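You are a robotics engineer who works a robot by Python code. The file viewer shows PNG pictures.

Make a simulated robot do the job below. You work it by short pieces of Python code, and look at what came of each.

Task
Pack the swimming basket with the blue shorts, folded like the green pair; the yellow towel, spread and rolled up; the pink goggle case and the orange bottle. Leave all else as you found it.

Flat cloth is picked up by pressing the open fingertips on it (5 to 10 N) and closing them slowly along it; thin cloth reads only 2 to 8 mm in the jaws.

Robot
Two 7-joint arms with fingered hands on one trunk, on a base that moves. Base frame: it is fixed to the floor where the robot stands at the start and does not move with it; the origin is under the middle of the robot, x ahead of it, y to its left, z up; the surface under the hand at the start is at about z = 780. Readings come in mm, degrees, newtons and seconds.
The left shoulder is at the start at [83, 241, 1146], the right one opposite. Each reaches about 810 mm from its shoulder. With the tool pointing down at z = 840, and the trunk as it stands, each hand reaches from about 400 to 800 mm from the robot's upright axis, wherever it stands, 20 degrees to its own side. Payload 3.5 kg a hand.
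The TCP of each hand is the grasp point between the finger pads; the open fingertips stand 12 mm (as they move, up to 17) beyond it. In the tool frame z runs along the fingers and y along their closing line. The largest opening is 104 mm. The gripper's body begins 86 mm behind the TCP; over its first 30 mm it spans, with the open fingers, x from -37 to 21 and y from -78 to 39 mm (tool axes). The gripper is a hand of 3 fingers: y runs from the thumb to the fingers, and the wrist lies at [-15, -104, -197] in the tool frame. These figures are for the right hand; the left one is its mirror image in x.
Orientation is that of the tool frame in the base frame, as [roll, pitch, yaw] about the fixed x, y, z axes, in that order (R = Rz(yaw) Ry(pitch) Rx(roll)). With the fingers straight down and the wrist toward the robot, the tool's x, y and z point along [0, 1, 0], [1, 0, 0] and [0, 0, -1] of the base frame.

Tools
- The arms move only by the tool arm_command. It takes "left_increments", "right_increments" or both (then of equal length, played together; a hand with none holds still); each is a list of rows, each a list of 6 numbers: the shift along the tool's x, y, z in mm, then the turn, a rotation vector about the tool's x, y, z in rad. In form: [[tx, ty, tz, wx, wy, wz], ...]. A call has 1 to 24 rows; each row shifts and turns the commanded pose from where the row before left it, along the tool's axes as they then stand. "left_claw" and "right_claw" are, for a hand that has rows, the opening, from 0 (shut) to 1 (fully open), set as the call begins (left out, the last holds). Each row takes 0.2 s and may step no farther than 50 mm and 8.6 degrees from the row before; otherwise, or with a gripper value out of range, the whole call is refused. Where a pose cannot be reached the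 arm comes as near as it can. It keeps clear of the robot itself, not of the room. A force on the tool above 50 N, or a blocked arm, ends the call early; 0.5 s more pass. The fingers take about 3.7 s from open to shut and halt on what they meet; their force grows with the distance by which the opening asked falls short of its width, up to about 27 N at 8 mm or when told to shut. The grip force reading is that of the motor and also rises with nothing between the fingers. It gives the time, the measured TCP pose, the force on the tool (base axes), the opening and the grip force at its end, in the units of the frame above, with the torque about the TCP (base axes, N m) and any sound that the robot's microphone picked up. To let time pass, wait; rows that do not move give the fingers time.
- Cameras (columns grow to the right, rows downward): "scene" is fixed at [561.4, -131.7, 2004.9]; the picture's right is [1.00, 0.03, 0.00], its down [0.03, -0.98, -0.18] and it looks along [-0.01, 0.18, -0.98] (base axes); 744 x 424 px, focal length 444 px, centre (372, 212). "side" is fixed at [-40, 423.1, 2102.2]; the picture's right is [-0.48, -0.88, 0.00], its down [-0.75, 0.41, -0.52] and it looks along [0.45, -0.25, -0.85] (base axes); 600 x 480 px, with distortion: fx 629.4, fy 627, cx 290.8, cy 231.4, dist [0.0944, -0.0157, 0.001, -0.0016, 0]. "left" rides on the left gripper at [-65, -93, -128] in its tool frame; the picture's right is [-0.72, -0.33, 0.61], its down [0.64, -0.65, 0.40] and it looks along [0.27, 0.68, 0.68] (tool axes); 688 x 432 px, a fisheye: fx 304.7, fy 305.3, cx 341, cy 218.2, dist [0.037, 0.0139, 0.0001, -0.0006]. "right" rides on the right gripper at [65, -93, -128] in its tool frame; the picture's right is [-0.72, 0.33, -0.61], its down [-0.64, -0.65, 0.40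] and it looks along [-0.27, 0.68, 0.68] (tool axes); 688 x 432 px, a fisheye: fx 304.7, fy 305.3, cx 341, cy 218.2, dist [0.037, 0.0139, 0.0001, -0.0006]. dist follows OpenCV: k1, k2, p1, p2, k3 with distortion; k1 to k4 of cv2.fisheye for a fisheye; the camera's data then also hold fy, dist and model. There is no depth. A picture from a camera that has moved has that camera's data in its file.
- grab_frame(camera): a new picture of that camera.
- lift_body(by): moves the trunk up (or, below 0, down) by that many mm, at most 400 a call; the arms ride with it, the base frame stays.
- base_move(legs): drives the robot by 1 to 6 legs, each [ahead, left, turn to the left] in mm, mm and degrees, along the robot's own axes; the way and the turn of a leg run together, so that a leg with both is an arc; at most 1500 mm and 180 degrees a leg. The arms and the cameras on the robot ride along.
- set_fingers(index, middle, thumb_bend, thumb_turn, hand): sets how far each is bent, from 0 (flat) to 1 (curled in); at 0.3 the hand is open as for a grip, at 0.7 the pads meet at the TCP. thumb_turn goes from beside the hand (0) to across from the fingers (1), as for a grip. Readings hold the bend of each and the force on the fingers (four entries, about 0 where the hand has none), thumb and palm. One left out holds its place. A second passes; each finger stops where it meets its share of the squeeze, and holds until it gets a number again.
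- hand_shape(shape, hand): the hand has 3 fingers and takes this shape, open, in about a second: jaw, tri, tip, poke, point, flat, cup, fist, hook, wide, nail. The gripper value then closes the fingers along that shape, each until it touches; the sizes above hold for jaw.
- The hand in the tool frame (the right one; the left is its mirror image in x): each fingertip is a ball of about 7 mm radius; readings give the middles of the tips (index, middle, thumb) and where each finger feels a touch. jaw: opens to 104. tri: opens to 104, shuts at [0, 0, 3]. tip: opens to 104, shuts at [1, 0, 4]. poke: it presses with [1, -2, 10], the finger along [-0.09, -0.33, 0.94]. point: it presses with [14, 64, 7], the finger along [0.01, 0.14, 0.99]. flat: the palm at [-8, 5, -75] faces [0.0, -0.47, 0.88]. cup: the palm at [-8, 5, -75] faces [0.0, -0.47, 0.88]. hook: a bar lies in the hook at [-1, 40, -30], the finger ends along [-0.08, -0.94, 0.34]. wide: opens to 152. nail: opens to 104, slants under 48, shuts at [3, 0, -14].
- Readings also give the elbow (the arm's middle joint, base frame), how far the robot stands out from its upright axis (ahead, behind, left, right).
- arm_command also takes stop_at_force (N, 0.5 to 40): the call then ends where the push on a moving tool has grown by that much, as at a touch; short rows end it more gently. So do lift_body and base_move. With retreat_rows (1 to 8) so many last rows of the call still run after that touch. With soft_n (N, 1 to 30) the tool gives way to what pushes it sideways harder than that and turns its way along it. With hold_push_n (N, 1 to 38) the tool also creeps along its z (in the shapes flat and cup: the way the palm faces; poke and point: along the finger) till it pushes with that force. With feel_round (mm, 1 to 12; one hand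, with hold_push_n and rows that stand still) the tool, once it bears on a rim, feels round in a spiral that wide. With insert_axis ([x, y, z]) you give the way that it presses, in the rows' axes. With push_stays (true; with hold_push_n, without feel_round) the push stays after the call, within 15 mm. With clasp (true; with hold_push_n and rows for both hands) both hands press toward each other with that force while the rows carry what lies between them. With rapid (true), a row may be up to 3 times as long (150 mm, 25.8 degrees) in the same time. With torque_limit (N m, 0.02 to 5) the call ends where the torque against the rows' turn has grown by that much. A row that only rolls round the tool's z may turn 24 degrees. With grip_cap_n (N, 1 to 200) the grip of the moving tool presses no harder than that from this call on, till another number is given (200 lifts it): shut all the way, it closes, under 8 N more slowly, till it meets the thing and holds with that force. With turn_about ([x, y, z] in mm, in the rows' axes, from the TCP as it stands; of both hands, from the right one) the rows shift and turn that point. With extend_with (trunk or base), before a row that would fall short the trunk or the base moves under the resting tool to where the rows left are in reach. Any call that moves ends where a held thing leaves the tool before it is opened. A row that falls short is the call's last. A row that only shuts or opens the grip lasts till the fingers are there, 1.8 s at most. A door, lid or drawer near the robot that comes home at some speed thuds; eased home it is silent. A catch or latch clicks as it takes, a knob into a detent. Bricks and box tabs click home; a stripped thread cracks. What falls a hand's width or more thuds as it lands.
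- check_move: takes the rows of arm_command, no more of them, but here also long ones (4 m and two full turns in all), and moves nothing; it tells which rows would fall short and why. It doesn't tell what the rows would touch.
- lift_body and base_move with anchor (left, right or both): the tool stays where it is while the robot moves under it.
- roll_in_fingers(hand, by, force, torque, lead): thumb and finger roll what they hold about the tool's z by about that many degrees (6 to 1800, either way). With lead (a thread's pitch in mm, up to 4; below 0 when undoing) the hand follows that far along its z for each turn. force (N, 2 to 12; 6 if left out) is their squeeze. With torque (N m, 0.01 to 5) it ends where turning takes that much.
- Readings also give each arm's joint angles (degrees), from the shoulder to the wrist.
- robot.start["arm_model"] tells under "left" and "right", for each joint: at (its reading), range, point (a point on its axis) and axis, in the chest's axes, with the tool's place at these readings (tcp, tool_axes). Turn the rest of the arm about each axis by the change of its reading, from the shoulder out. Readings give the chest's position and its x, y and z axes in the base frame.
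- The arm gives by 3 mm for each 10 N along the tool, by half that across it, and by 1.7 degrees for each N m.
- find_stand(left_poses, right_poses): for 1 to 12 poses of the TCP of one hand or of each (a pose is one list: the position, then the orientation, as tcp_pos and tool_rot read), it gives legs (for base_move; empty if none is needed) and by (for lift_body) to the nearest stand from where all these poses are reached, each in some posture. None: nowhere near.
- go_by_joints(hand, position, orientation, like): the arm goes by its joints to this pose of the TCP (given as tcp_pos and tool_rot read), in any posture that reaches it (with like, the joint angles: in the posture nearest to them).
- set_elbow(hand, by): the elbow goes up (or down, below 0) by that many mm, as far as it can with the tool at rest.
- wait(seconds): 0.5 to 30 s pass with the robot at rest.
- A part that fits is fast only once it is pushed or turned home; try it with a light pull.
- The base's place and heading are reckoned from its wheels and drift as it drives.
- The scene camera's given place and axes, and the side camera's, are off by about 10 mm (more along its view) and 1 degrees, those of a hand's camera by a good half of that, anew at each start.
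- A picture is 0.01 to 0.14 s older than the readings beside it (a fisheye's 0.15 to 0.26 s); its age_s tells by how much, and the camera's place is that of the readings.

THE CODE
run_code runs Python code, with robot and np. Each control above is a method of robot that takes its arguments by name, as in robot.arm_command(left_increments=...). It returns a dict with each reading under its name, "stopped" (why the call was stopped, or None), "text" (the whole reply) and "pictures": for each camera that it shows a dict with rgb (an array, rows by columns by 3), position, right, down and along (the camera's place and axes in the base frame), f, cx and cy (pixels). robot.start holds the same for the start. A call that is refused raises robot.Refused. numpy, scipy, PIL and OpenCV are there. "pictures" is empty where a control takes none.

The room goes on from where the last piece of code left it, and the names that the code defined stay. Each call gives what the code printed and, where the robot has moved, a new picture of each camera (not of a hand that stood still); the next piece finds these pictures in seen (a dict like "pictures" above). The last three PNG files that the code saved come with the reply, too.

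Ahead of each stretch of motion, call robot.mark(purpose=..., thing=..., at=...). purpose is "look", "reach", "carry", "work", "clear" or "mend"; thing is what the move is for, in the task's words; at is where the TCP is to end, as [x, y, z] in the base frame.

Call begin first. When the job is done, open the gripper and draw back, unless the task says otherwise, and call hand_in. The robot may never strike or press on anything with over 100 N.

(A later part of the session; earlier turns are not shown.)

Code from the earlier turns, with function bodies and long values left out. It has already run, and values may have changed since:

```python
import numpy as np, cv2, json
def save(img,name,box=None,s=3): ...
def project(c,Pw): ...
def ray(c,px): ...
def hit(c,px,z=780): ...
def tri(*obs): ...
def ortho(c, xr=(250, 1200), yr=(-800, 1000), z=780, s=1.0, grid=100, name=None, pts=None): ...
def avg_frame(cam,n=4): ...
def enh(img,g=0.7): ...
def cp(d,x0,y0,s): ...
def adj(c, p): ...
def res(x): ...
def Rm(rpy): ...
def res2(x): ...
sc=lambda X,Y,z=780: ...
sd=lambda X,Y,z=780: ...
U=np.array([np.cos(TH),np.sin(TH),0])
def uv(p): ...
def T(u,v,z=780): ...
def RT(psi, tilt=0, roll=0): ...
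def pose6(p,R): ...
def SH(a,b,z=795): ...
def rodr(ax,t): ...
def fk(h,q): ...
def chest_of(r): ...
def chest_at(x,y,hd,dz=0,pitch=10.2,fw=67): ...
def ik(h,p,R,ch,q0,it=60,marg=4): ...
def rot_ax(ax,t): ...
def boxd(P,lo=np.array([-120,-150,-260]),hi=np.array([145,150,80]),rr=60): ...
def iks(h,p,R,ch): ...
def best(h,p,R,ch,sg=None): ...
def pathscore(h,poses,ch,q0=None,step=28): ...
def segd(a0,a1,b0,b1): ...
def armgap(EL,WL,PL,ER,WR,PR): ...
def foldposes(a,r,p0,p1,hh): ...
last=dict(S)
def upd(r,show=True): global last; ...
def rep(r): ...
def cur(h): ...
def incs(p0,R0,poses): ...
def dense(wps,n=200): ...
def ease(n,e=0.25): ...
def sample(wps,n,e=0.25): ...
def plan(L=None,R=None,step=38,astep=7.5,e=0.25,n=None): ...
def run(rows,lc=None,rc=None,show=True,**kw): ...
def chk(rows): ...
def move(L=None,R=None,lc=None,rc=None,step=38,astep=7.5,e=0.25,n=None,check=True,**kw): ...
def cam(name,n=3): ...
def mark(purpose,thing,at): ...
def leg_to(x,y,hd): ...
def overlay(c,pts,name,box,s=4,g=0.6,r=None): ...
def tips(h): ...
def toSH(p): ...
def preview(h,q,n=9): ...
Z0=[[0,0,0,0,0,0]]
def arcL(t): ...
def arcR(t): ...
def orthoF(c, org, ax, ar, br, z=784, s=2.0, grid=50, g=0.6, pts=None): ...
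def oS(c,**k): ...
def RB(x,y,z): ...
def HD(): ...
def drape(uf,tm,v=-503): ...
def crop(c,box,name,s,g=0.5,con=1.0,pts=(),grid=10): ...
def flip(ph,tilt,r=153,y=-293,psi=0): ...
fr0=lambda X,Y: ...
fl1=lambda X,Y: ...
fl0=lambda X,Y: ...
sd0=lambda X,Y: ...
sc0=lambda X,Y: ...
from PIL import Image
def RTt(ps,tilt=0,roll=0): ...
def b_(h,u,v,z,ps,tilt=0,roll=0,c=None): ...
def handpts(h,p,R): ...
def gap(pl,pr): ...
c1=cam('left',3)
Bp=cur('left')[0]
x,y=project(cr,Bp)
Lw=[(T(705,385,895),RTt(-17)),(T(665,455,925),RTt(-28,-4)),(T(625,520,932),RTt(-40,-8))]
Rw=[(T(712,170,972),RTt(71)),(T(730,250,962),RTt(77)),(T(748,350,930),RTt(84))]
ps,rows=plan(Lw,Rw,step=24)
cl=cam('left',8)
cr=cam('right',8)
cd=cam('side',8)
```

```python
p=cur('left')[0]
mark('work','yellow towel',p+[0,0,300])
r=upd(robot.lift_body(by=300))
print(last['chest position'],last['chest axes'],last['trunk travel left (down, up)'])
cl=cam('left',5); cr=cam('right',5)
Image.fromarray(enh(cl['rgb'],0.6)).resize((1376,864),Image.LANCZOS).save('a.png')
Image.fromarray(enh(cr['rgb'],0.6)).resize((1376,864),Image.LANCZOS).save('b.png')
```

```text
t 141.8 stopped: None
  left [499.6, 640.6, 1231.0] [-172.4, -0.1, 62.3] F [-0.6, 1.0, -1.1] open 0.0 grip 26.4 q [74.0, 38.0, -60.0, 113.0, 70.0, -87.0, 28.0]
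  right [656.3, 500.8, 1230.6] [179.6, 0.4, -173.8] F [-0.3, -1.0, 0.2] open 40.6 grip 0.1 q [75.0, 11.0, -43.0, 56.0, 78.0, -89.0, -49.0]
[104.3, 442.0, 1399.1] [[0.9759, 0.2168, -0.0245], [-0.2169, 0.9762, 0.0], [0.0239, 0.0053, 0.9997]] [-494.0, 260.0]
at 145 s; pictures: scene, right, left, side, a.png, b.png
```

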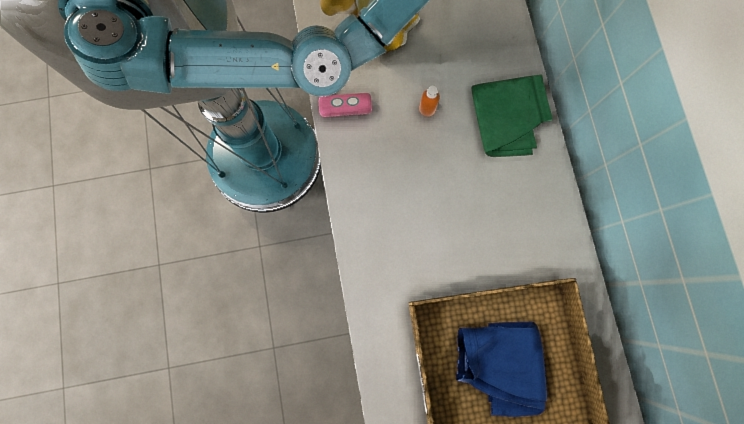

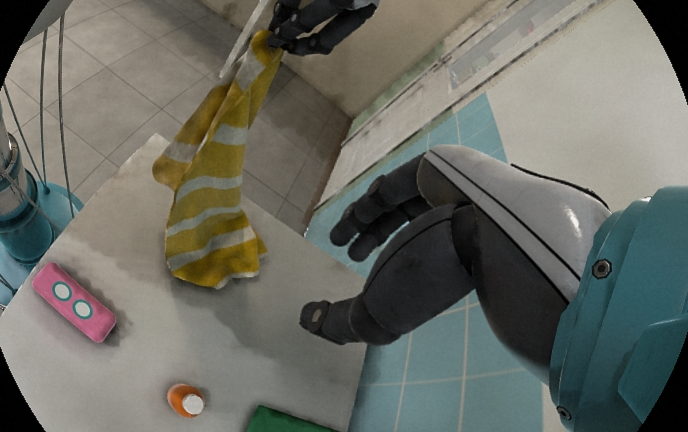

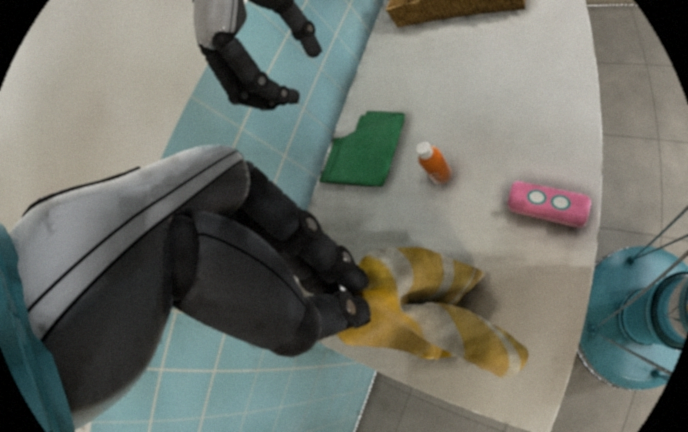

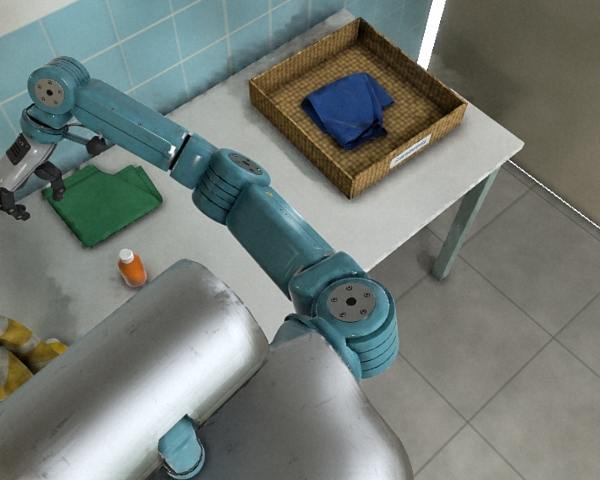

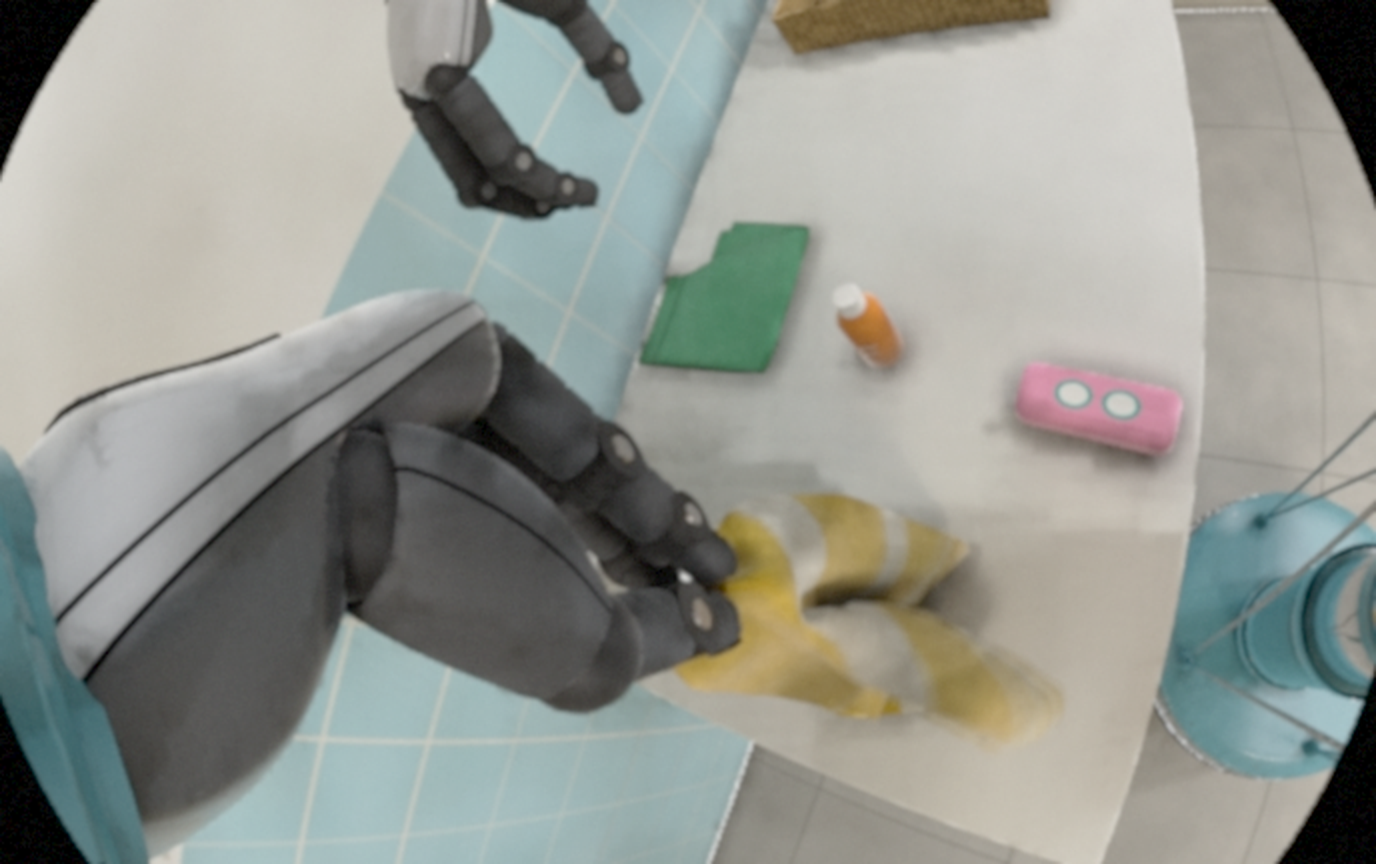

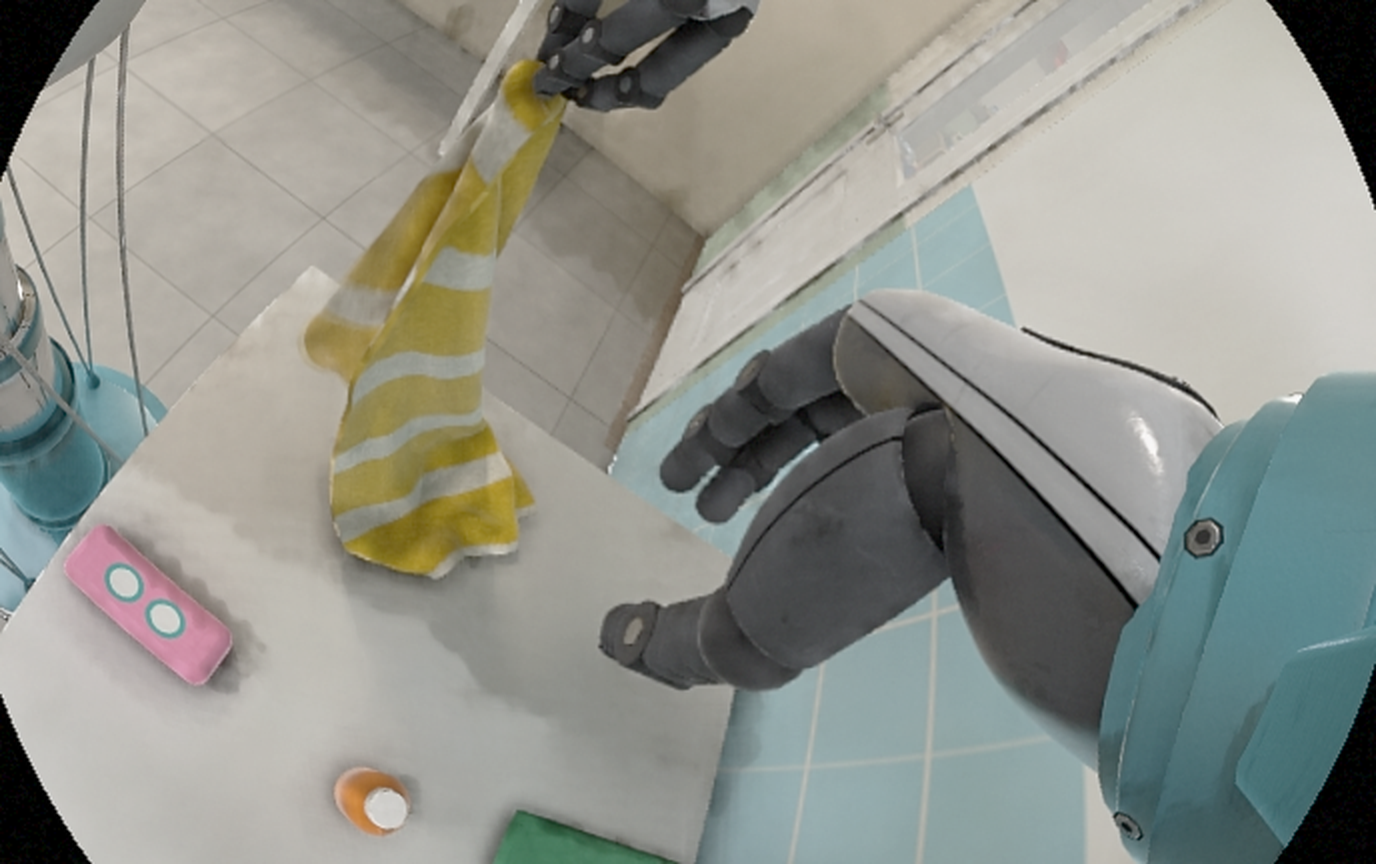

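```python
r=upd(robot.wait(seconds=3),False)
cl=cam('left',6); cr=cam('right',6); cd=cam('side',6); cs=cam('scene',6)
fl=crop(cl,(320,225,560,400),'a.png',5,g=0.55,grid=20)
fr=crop(cr,(130,10,310,310),'b.png',4,g=0.55,grid=20)
f1=crop(cs,(300,0,440,70),'c1.png',7,g=0.55,grid=10)
f2=crop(cd,(0,290,120,410),'c2.png',5,g=0.55,grid=10)
a=Image.open('c1.png'); b=Image.open('c2.png'); im=Image.new('RGB',(max(a.width,b.width),a.height+b.height)); im.paste(a,(0,0)); im.paste(b,(0,a.height)); im.save('c.png')
```

```text
at 148 s; pictures: scene, side, c1.png, c2.png, c.png
```

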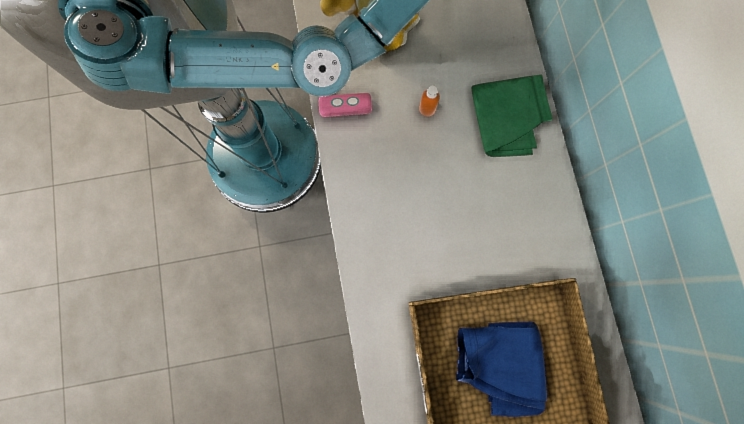

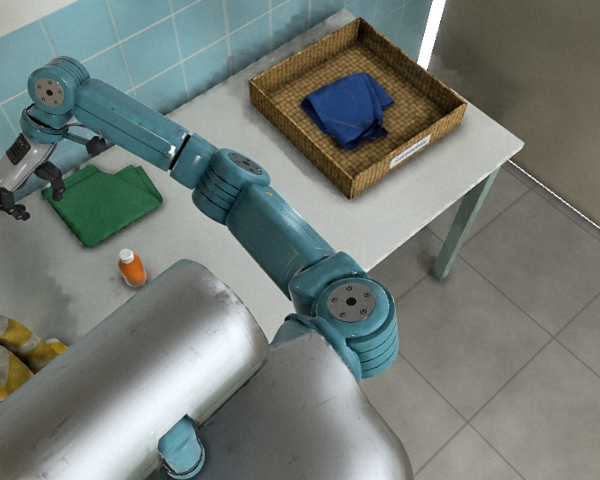

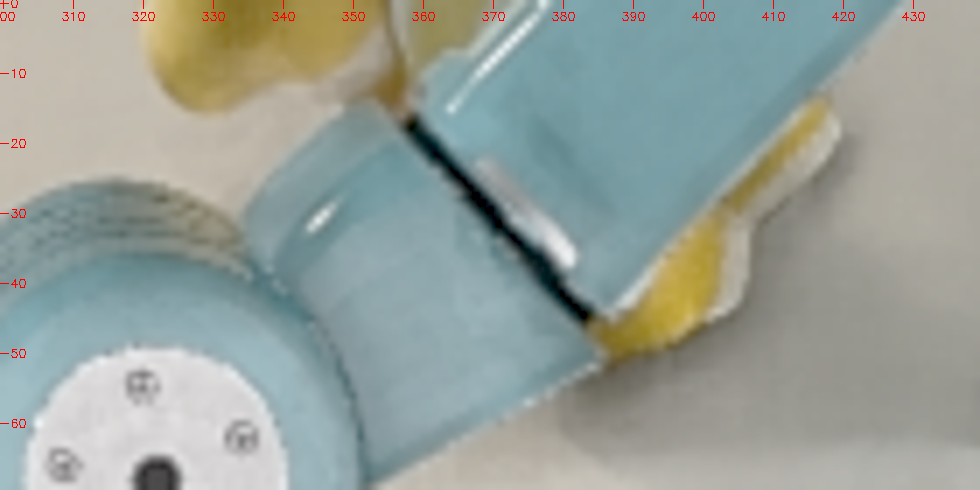

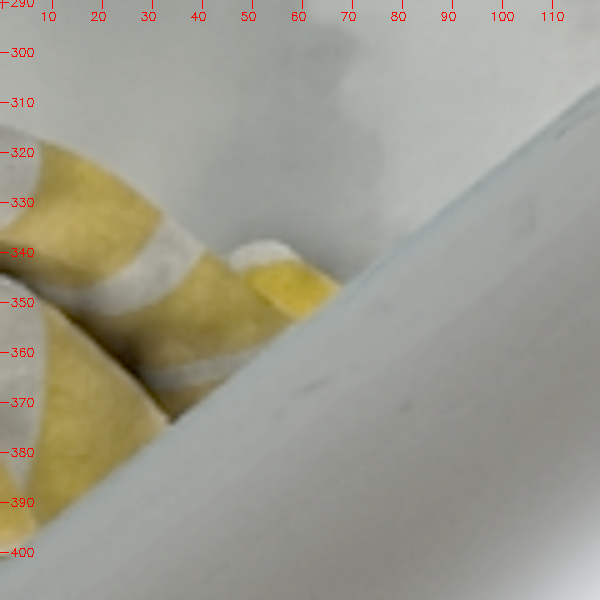

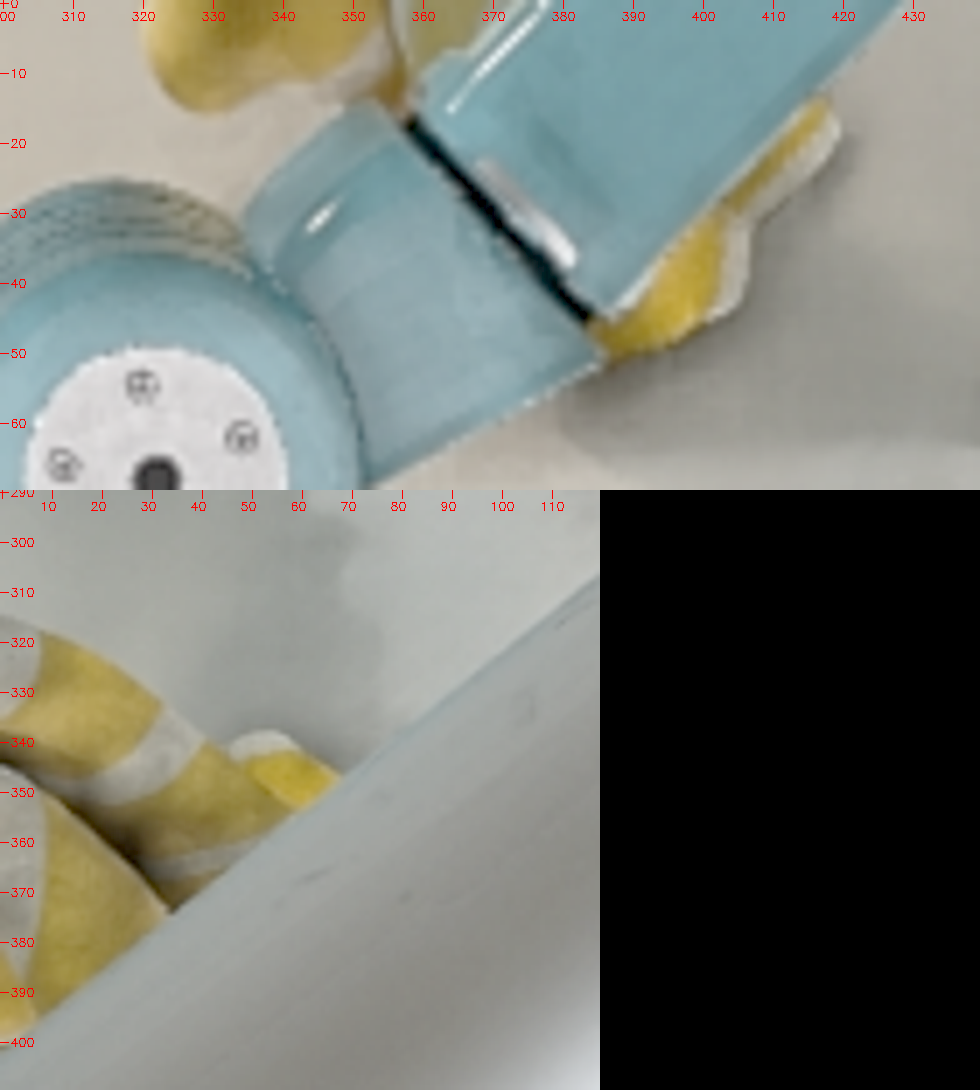

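```python
fl=crop(cl,(320,225,560,400),'a.png',5,g=0.55,grid=20)
fr=crop(cr,(130,10,310,310),'b.png',4,g=0.55,grid=20)
print(uv(cl['position']),cl['position'][2],uv(cr['position']),cr['position'][2])
```

```text
[ 530.2  514.1 1363. ] 1363.0431390787091 [ 672.5  261.8 1364.8] 1364.8306950560761
at 148 s; pictures: a.png, b.png
```

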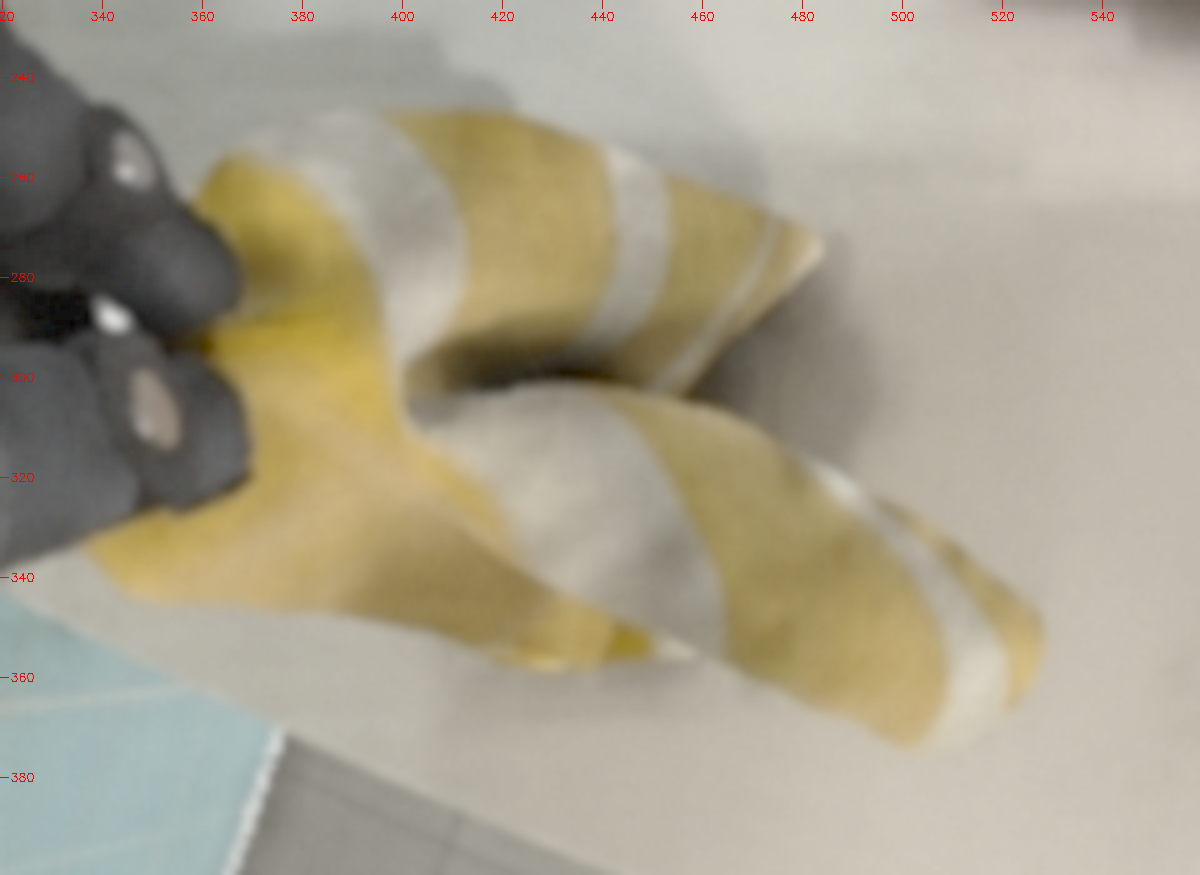

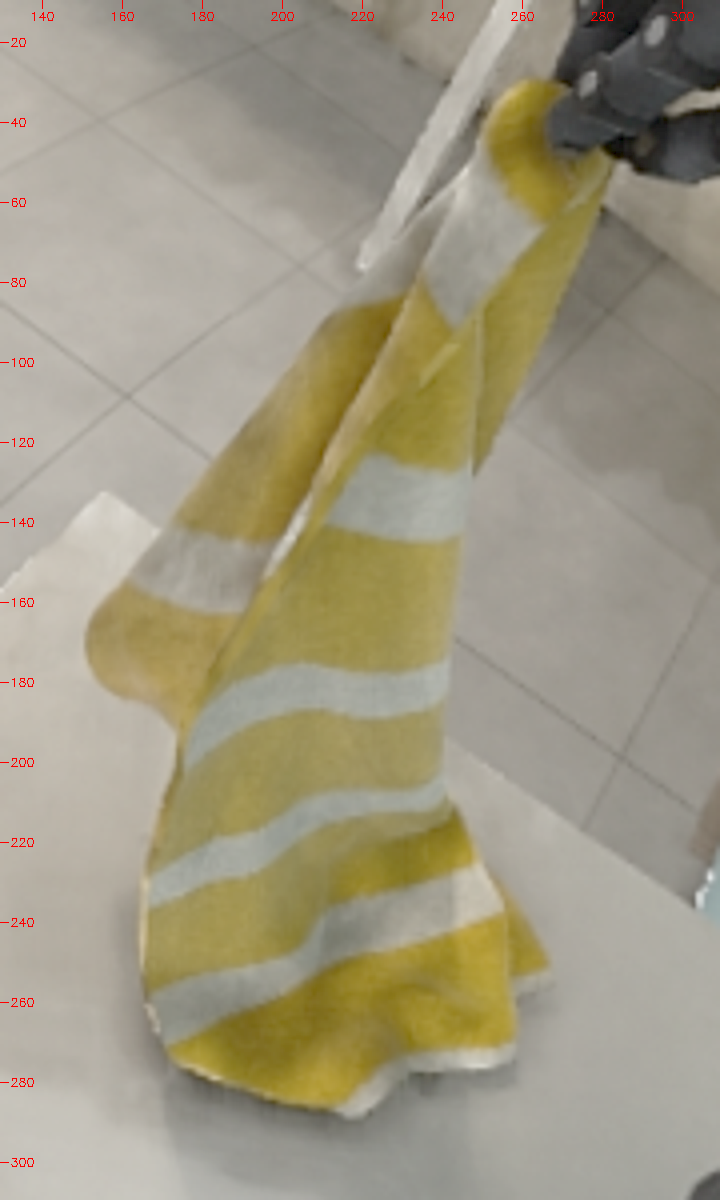

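```python
def show(k,p,e=None): print(k,np.round(uv(p)),round(p[2]),e)
for k,(a,b) in {'fl2_s2top':((508,365),(168,143)),'fl2_s2bot':((521,362),(162,158)),'fl2_end':((528,352),(151,172))}.items(): show(k,*tri((cl,a),(cr,b)))
for z in (1100,1000,950,900,850,790): print(z,np.round(uv(hit(cl,(428,357),z))),np.round(uv(hit(cl,(445,353),z))),np.round(uv(hit(cl,(400,350),z))))
for k,px in {'Dp':(216,288),'f':(258,273),'Cp':(268,253),'e':(172,276),'s5':(165,258),'s5b':(170,270)}.items(): show(k,hit(cr,px,790))
for k,px in {'e1':(403,46),'e2':(407,33),'e3':(419,17),'e4':(386,51)}.items(): show(k,hit(cs,px,790))
for k,(a,b) in {'s2t':((441,258),(204,135)),'s2b':((453,264),(197,150)),'s3':((475,268),(176,196)),'s4':((483,275),(166,232))}.items(): show(k,*tri((cl,a),(cr,b)))
ch=chest_of(last)
for ps in (0,45,60,75,90):
    for (u,v,z) in [(625,520,1400),(680,560,1450),(650,600,1400)]: b_('left',u,v,z,ps)
```

```text
fl2_s2top [548. 567. 941.] 941 [2.8, 2.8]
fl2_s2bot [539. 567. 888.] 888 [3.2, 3.2]
fl2_end [532. 553. 850.] 850 [2.1, 2.1]
1100 [ 609.  563. 1100.] [ 596.  554. 1100.] [ 637.  566. 1100.]
1000 [ 640.  581. 1000.] [ 621.  570. 1000.] [ 677.  585. 1000.]
950 [655. 590. 950.] [634. 577. 950.] [697. 595. 950.]
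900 [670. 599. 900.] [646. 585. 900.] [718. 605. 900.]
850 [685. 609. 850.] [659. 592. 850.] [738. 615. 850.]
790 [703. 620. 790.] [674. 602. 790.] [762. 627. 790.]
Dp [758. 459. 790.] 790 None
f [822. 536. 790.] 790 None
Cp [823. 590. 790.] 790 None
e [674. 433. 790.] 790 None
s5 [645. 455. 790.] 790 None
s5b [665. 441. 790.] 790 None
e1 [751. 447. 790.] 790 None
e2 [771. 486. 790.] 790 None
e3 [817. 531. 790.] 790 None
e4 [698. 440. 790.] 790 None
s2t [ 619.  477. 1114.] 1114 [0.6, 0.6]
s2b [ 617.  477. 1085.] 1085 [1.1, 1.1]
s3 [618. 464. 994.] 994 [2.4, 2.4]
s4 [627. 458. 890.] 890 [1.8, 1.8]
left (625, 520, 1400, 0, 0, 0) margin 34.4 [ 136.   33. -104.  109.   93.  -79.   75.] (array([ 411.,  792., 1581.]), 1581)
left (680, 560, 1450, 0, 0, 0) margin 34.7 [ 135.   33. -103.   92.   96.  -80.   58.] (array([ 412.,  792., 1580.]), 1580)
left (650, 600, 1400, 0, 0, 0) margin 35.4 [ 135.   45. -106.  108.   91.  -78.   63.] (array([ 390.,  843., 1553.]), 1553)
left (625, 520, 1400, 45, 0, 0) margin 23.1 [ 147.   13. -120.   97.  108.  -90.  111.] (array([ 396.,  693., 1637.]), 1637)
left (680, 560, 1450, 45, 0, 0) margin 22.3 [ 145.   14. -121.   81.  105.  -93.   95.] (array([ 405.,  701., 1629.]), 1629)
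left (650, 600, 1400, 45, 0, 0) margin 23.4 [ 144.   26. -120.  100.   99.  -92.  104.] (array([ 399.,  761., 1613.]), 1613)
left (625, 520, 1400, 60, 0, 0) margin 21.1 [ 148.    6. -126.   90.  117.  -93.  119.] (array([ 394.,  658., 1643.]), 1643)
left (680, 560, 1450, 60, 0, 0) margin 17.2 [ 145.    7. -127.   73.  112.  -98.  104.] (array([ 408.,  665., 1631.]), 1631)
left (650, 600, 1400, 60, 0, 0) margin 20.5 [ 146.   19. -126.   93.  107.  -94.  114.] (array([ 400.,  725., 1626.]), 1626)
left (625, 520, 1400, 75, 0, 0) margin 15.1 [ 146.    1. -129.   82.  123. -100.  128.] (array([ 402.,  633., 1636.]), 1636)
left (680, 560, 1450, 75, 0, 0) margin 11.2 [ 144.   -0. -134.   63.  120. -104.  110.] (array([ 415.,  630., 1625.]), 1625)
left (650, 600, 1400, 75, 0, 0) margin 14.4 [ 144.   13. -129.   86.  112. -101.  123.] (array([ 411.,  699., 1624.]), 1624)
left (625, 520, 1400, 90, 0, 0) margin 10.7 [ 146.   -6. -136.   73.  133. -104.  134.] (array([ 404.,  602., 1630.]), 1630)
left (680, 560, 1450, 90, 0, 0) margin 3.8 [ 140.   -7. -142.   50.  128. -111.  116.] (array([ 427.,  598., 1608.]), 1608)
left (650, 600, 1400, 90, 0, 0) margin 10.7 [ 144.    7. -136.   77.  122. -103.  130.] (array([ 415.,  666., 1626.]), 1626)
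at 148 s; pictures: none, as the robot has not moved
```

```python
ch=chest_of(last)
for a in [(570,560,1190,-35,-8),(590,570,1200,-35,-8)]: b_('left',*a)
c0=chest_at(98.6,439.1,12.7,dz=-50,pitch=13.2,fw=79)
for a in [(570,560,890,-35,-10),(590,570,900,-35,-10),(590,600,900,-30,-12),(810,590,795,-10),(810,590,795,20)]: b_('left',*a,c=c0)
for a in [(740,465,795,10),(740,465,795,-10),(740,465,795,-30),(740,420,930,30)]: b_('right',*a,c=c0)
```

```text
left (570, 560, 1190, -35, -8, 0) margin 15.3 [ 49.  39. -40. 129.  58. -99.  29.] (array([ 410.,  828., 1251.]), 1251)
left (590, 570, 1200, -35, -8, 0) margin 19.8 [ 56.  43. -45. 124.  63. -94.  28.] (array([ 416.,  843., 1279.]), 1279)
left (570, 560, 890, -35, -10, 0) margin 1.0 [  54.   36.  -33.  143.   59. -112.   36.] (array([468., 816., 919.]), 919)
left (590, 570, 900, -35, -10, 0) margin 5.1 [  60.   41.  -36.  139.   64. -106.   36.] (array([473., 838., 949.]), 949)
left (590, 600, 900, -30, -12, 0) margin 5.3 [  58.   46.  -33.  139.   66. -106.   37.] (array([457., 857., 956.]), 956)
left (810, 590, 795, -10, 0, 0) margin 49.7 [ 79.  40. -75.  94.  45. -64.  48.] (array([515., 824., 999.]), 999)
left (810, 590, 795, 20, 0, 0) margin 41.8 [  98.   33. -102.   93.   46.  -73.   92.] (array([ 553.,  791., 1065.]), 1065)
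right (740, 465, 795, 10, 0, 0) margin 30.7 [ 87.   8. -90.  90.  38. -78.  78.] (array([ 581.,  159., 1011.]), 1011)
right (740, 465, 795, -10, 0, 0) margin 23.9 [ 88.   1. -92.  85.  39. -90.  96.] (array([ 581.,  194., 1017.]), 1017)
right (740, 465, 795, -30, 0, 0) margin 16.2 [ 92.  -7. -97.  74.  47. -97. 113.] (array([ 579.,  235., 1036.]), 1036)
right (740, 420, 930, 30, 0, 0) margin 42.8 [ 120.   20. -104.  101.   72.  -57.   60.] (array([ 573.,   91., 1172.]), 1172)
at 148 s; pictures: none, as the robot has not moved
```

```python
p=cur('left')[0]
mark('work','yellow towel',p+[0,0,-300])
r=upd(robot.lift_body(by=-300))
cl=cam('left',5); cr=cam('right',5)
Image.fromarray(enh(cl['rgb'],0.6)).resize((1376,864),Image.LANCZOS).save('a.png')
fr=crop(cr,(140,10,420,300),'b.png',4,g=0.55,grid=20)
```

```text
t 152.2 stopped: None
  left [499.8, 640.6, 931.8] [-172.1, 0.2, 62.3] F [0.4, 1.2, 0.1] open 0.0 grip 26.8 q [75.0, 36.0, -48.0, 129.0, 67.0, -100.0, 36.0]
  right [656.2, 501.0, 931.5] [179.5, 0.0, -173.8] F [-0.1, -0.1, 0.1] open 40.6 grip 0.2 q [73.0, 13.0, -32.0, 84.0, 71.0, -99.0, -34.0]
at 152 s; pictures: scene, right, left, side, a.png, b.png
```

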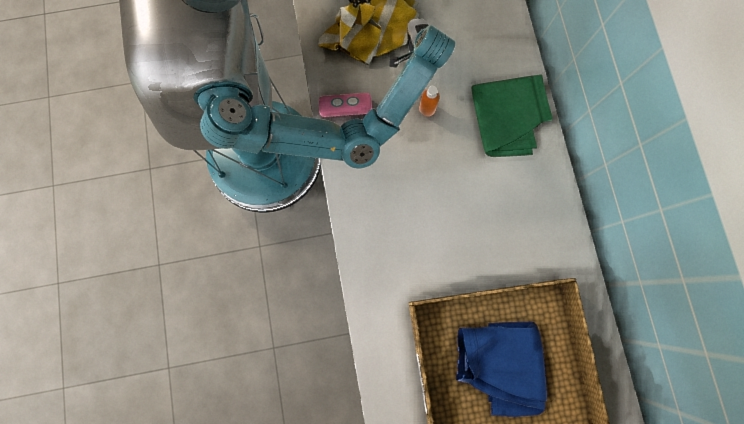

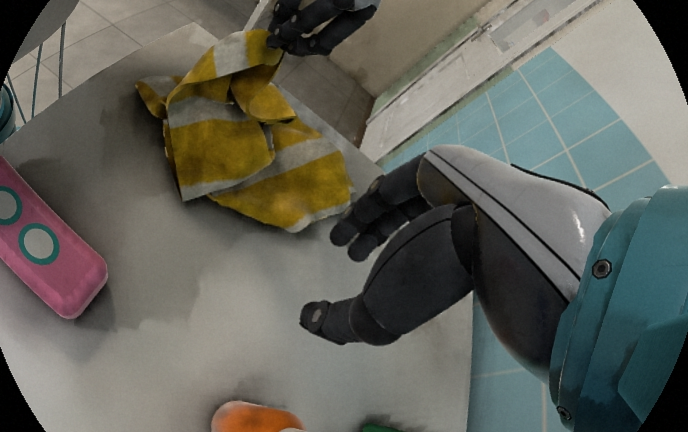

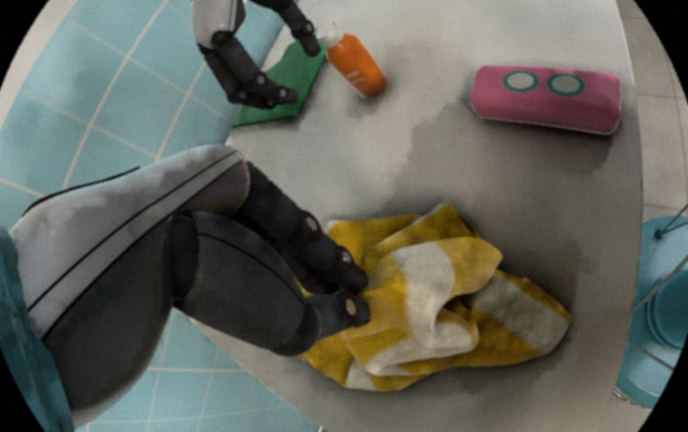

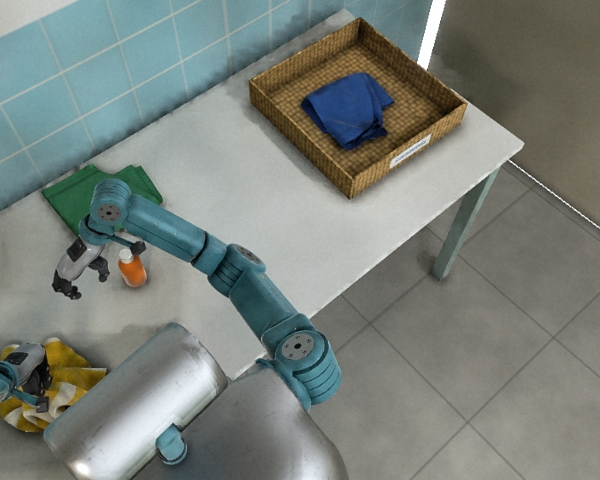

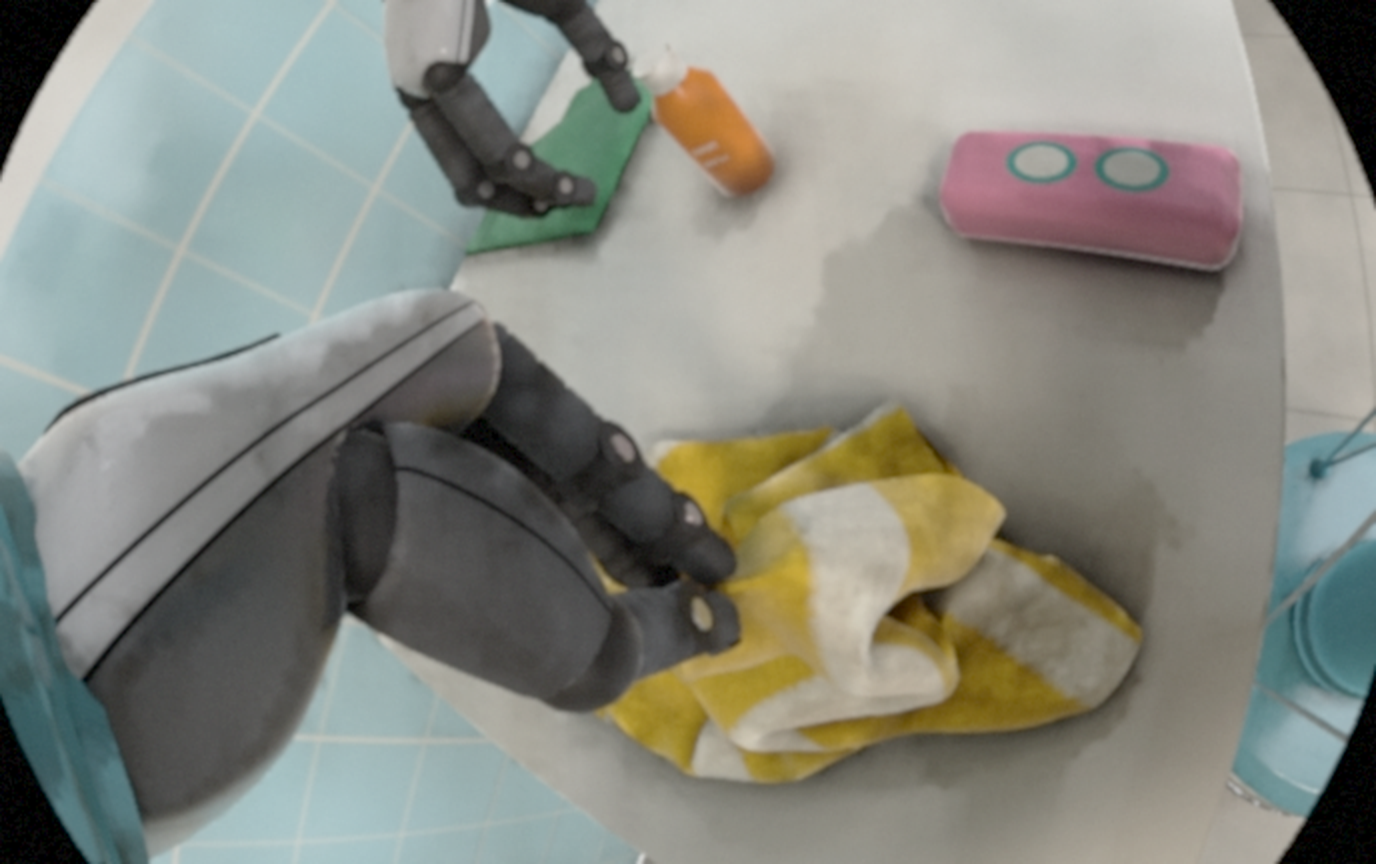

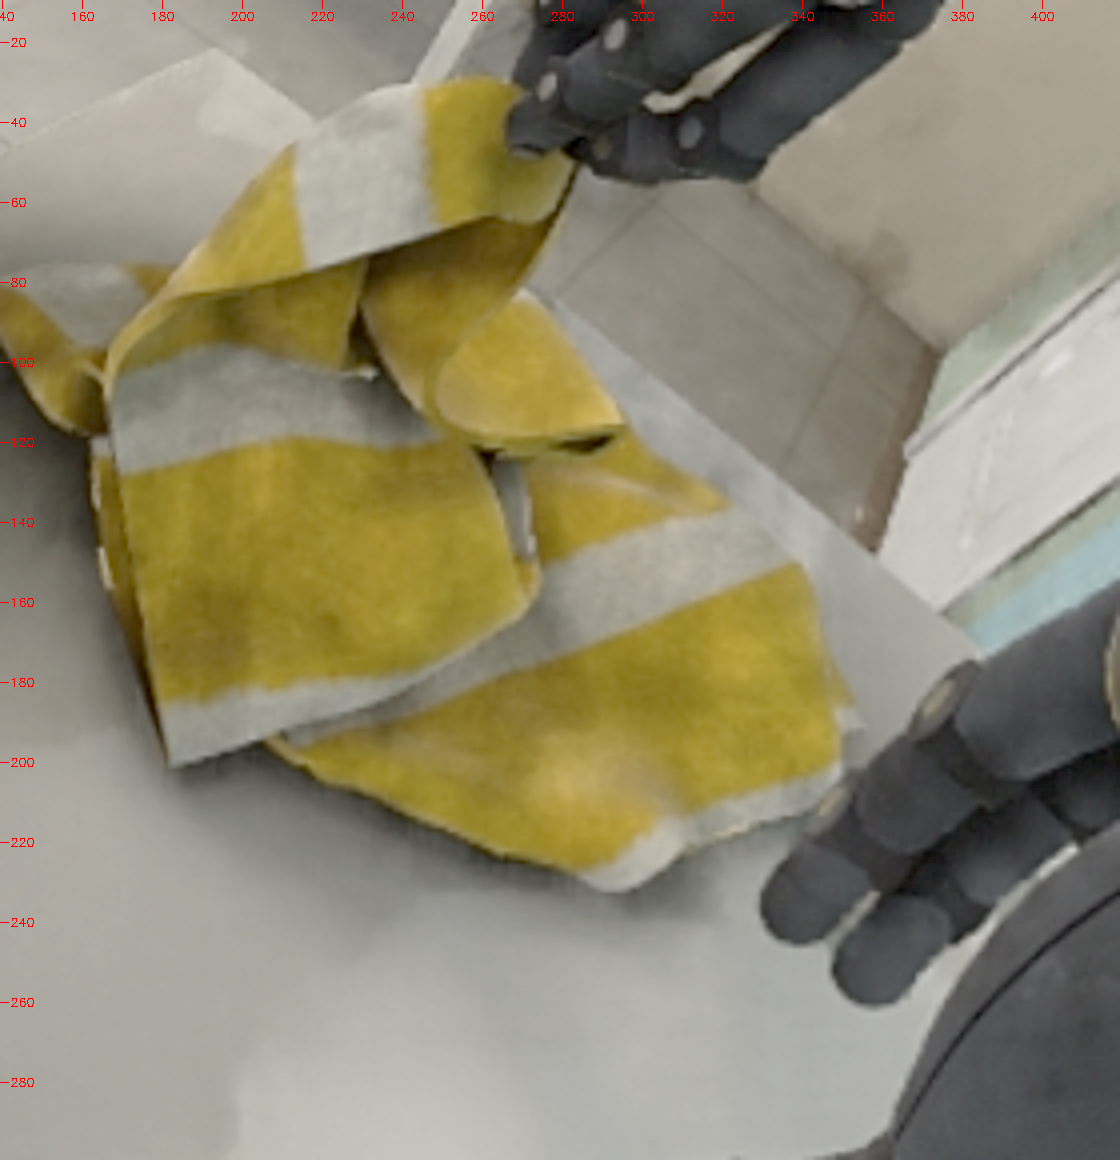

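```python
cl=cam('left',8); cr=cam('right',8); cd=cam('side',6); cs=cam('scene',6)
ia=orthoF(cr,np.zeros(3),U,(480,880),(360,700),z=790,s=2.2)
ib=orthoF(cl,np.zeros(3),U,(480,880),(360,700),z=790,s=2.2)
Image.fromarray(np.hstack([ia,ib])).save('a.png')
ia=orthoF(cs,np.zeros(3),U,(480,880),(360,700),z=790,s=2.2)
ib=orthoF(cd,np.zeros(3),U,(480,880),(360,700),z=790,s=2.2)
Image.fromarray(np.hstack([ia,ib])).save('b.png')
fr=crop(cr,(190,110,380,250),'c.png',7,g=0.55,grid=10)
```

```text
at 152 s; pictures: a.png, b.png, c.png
```

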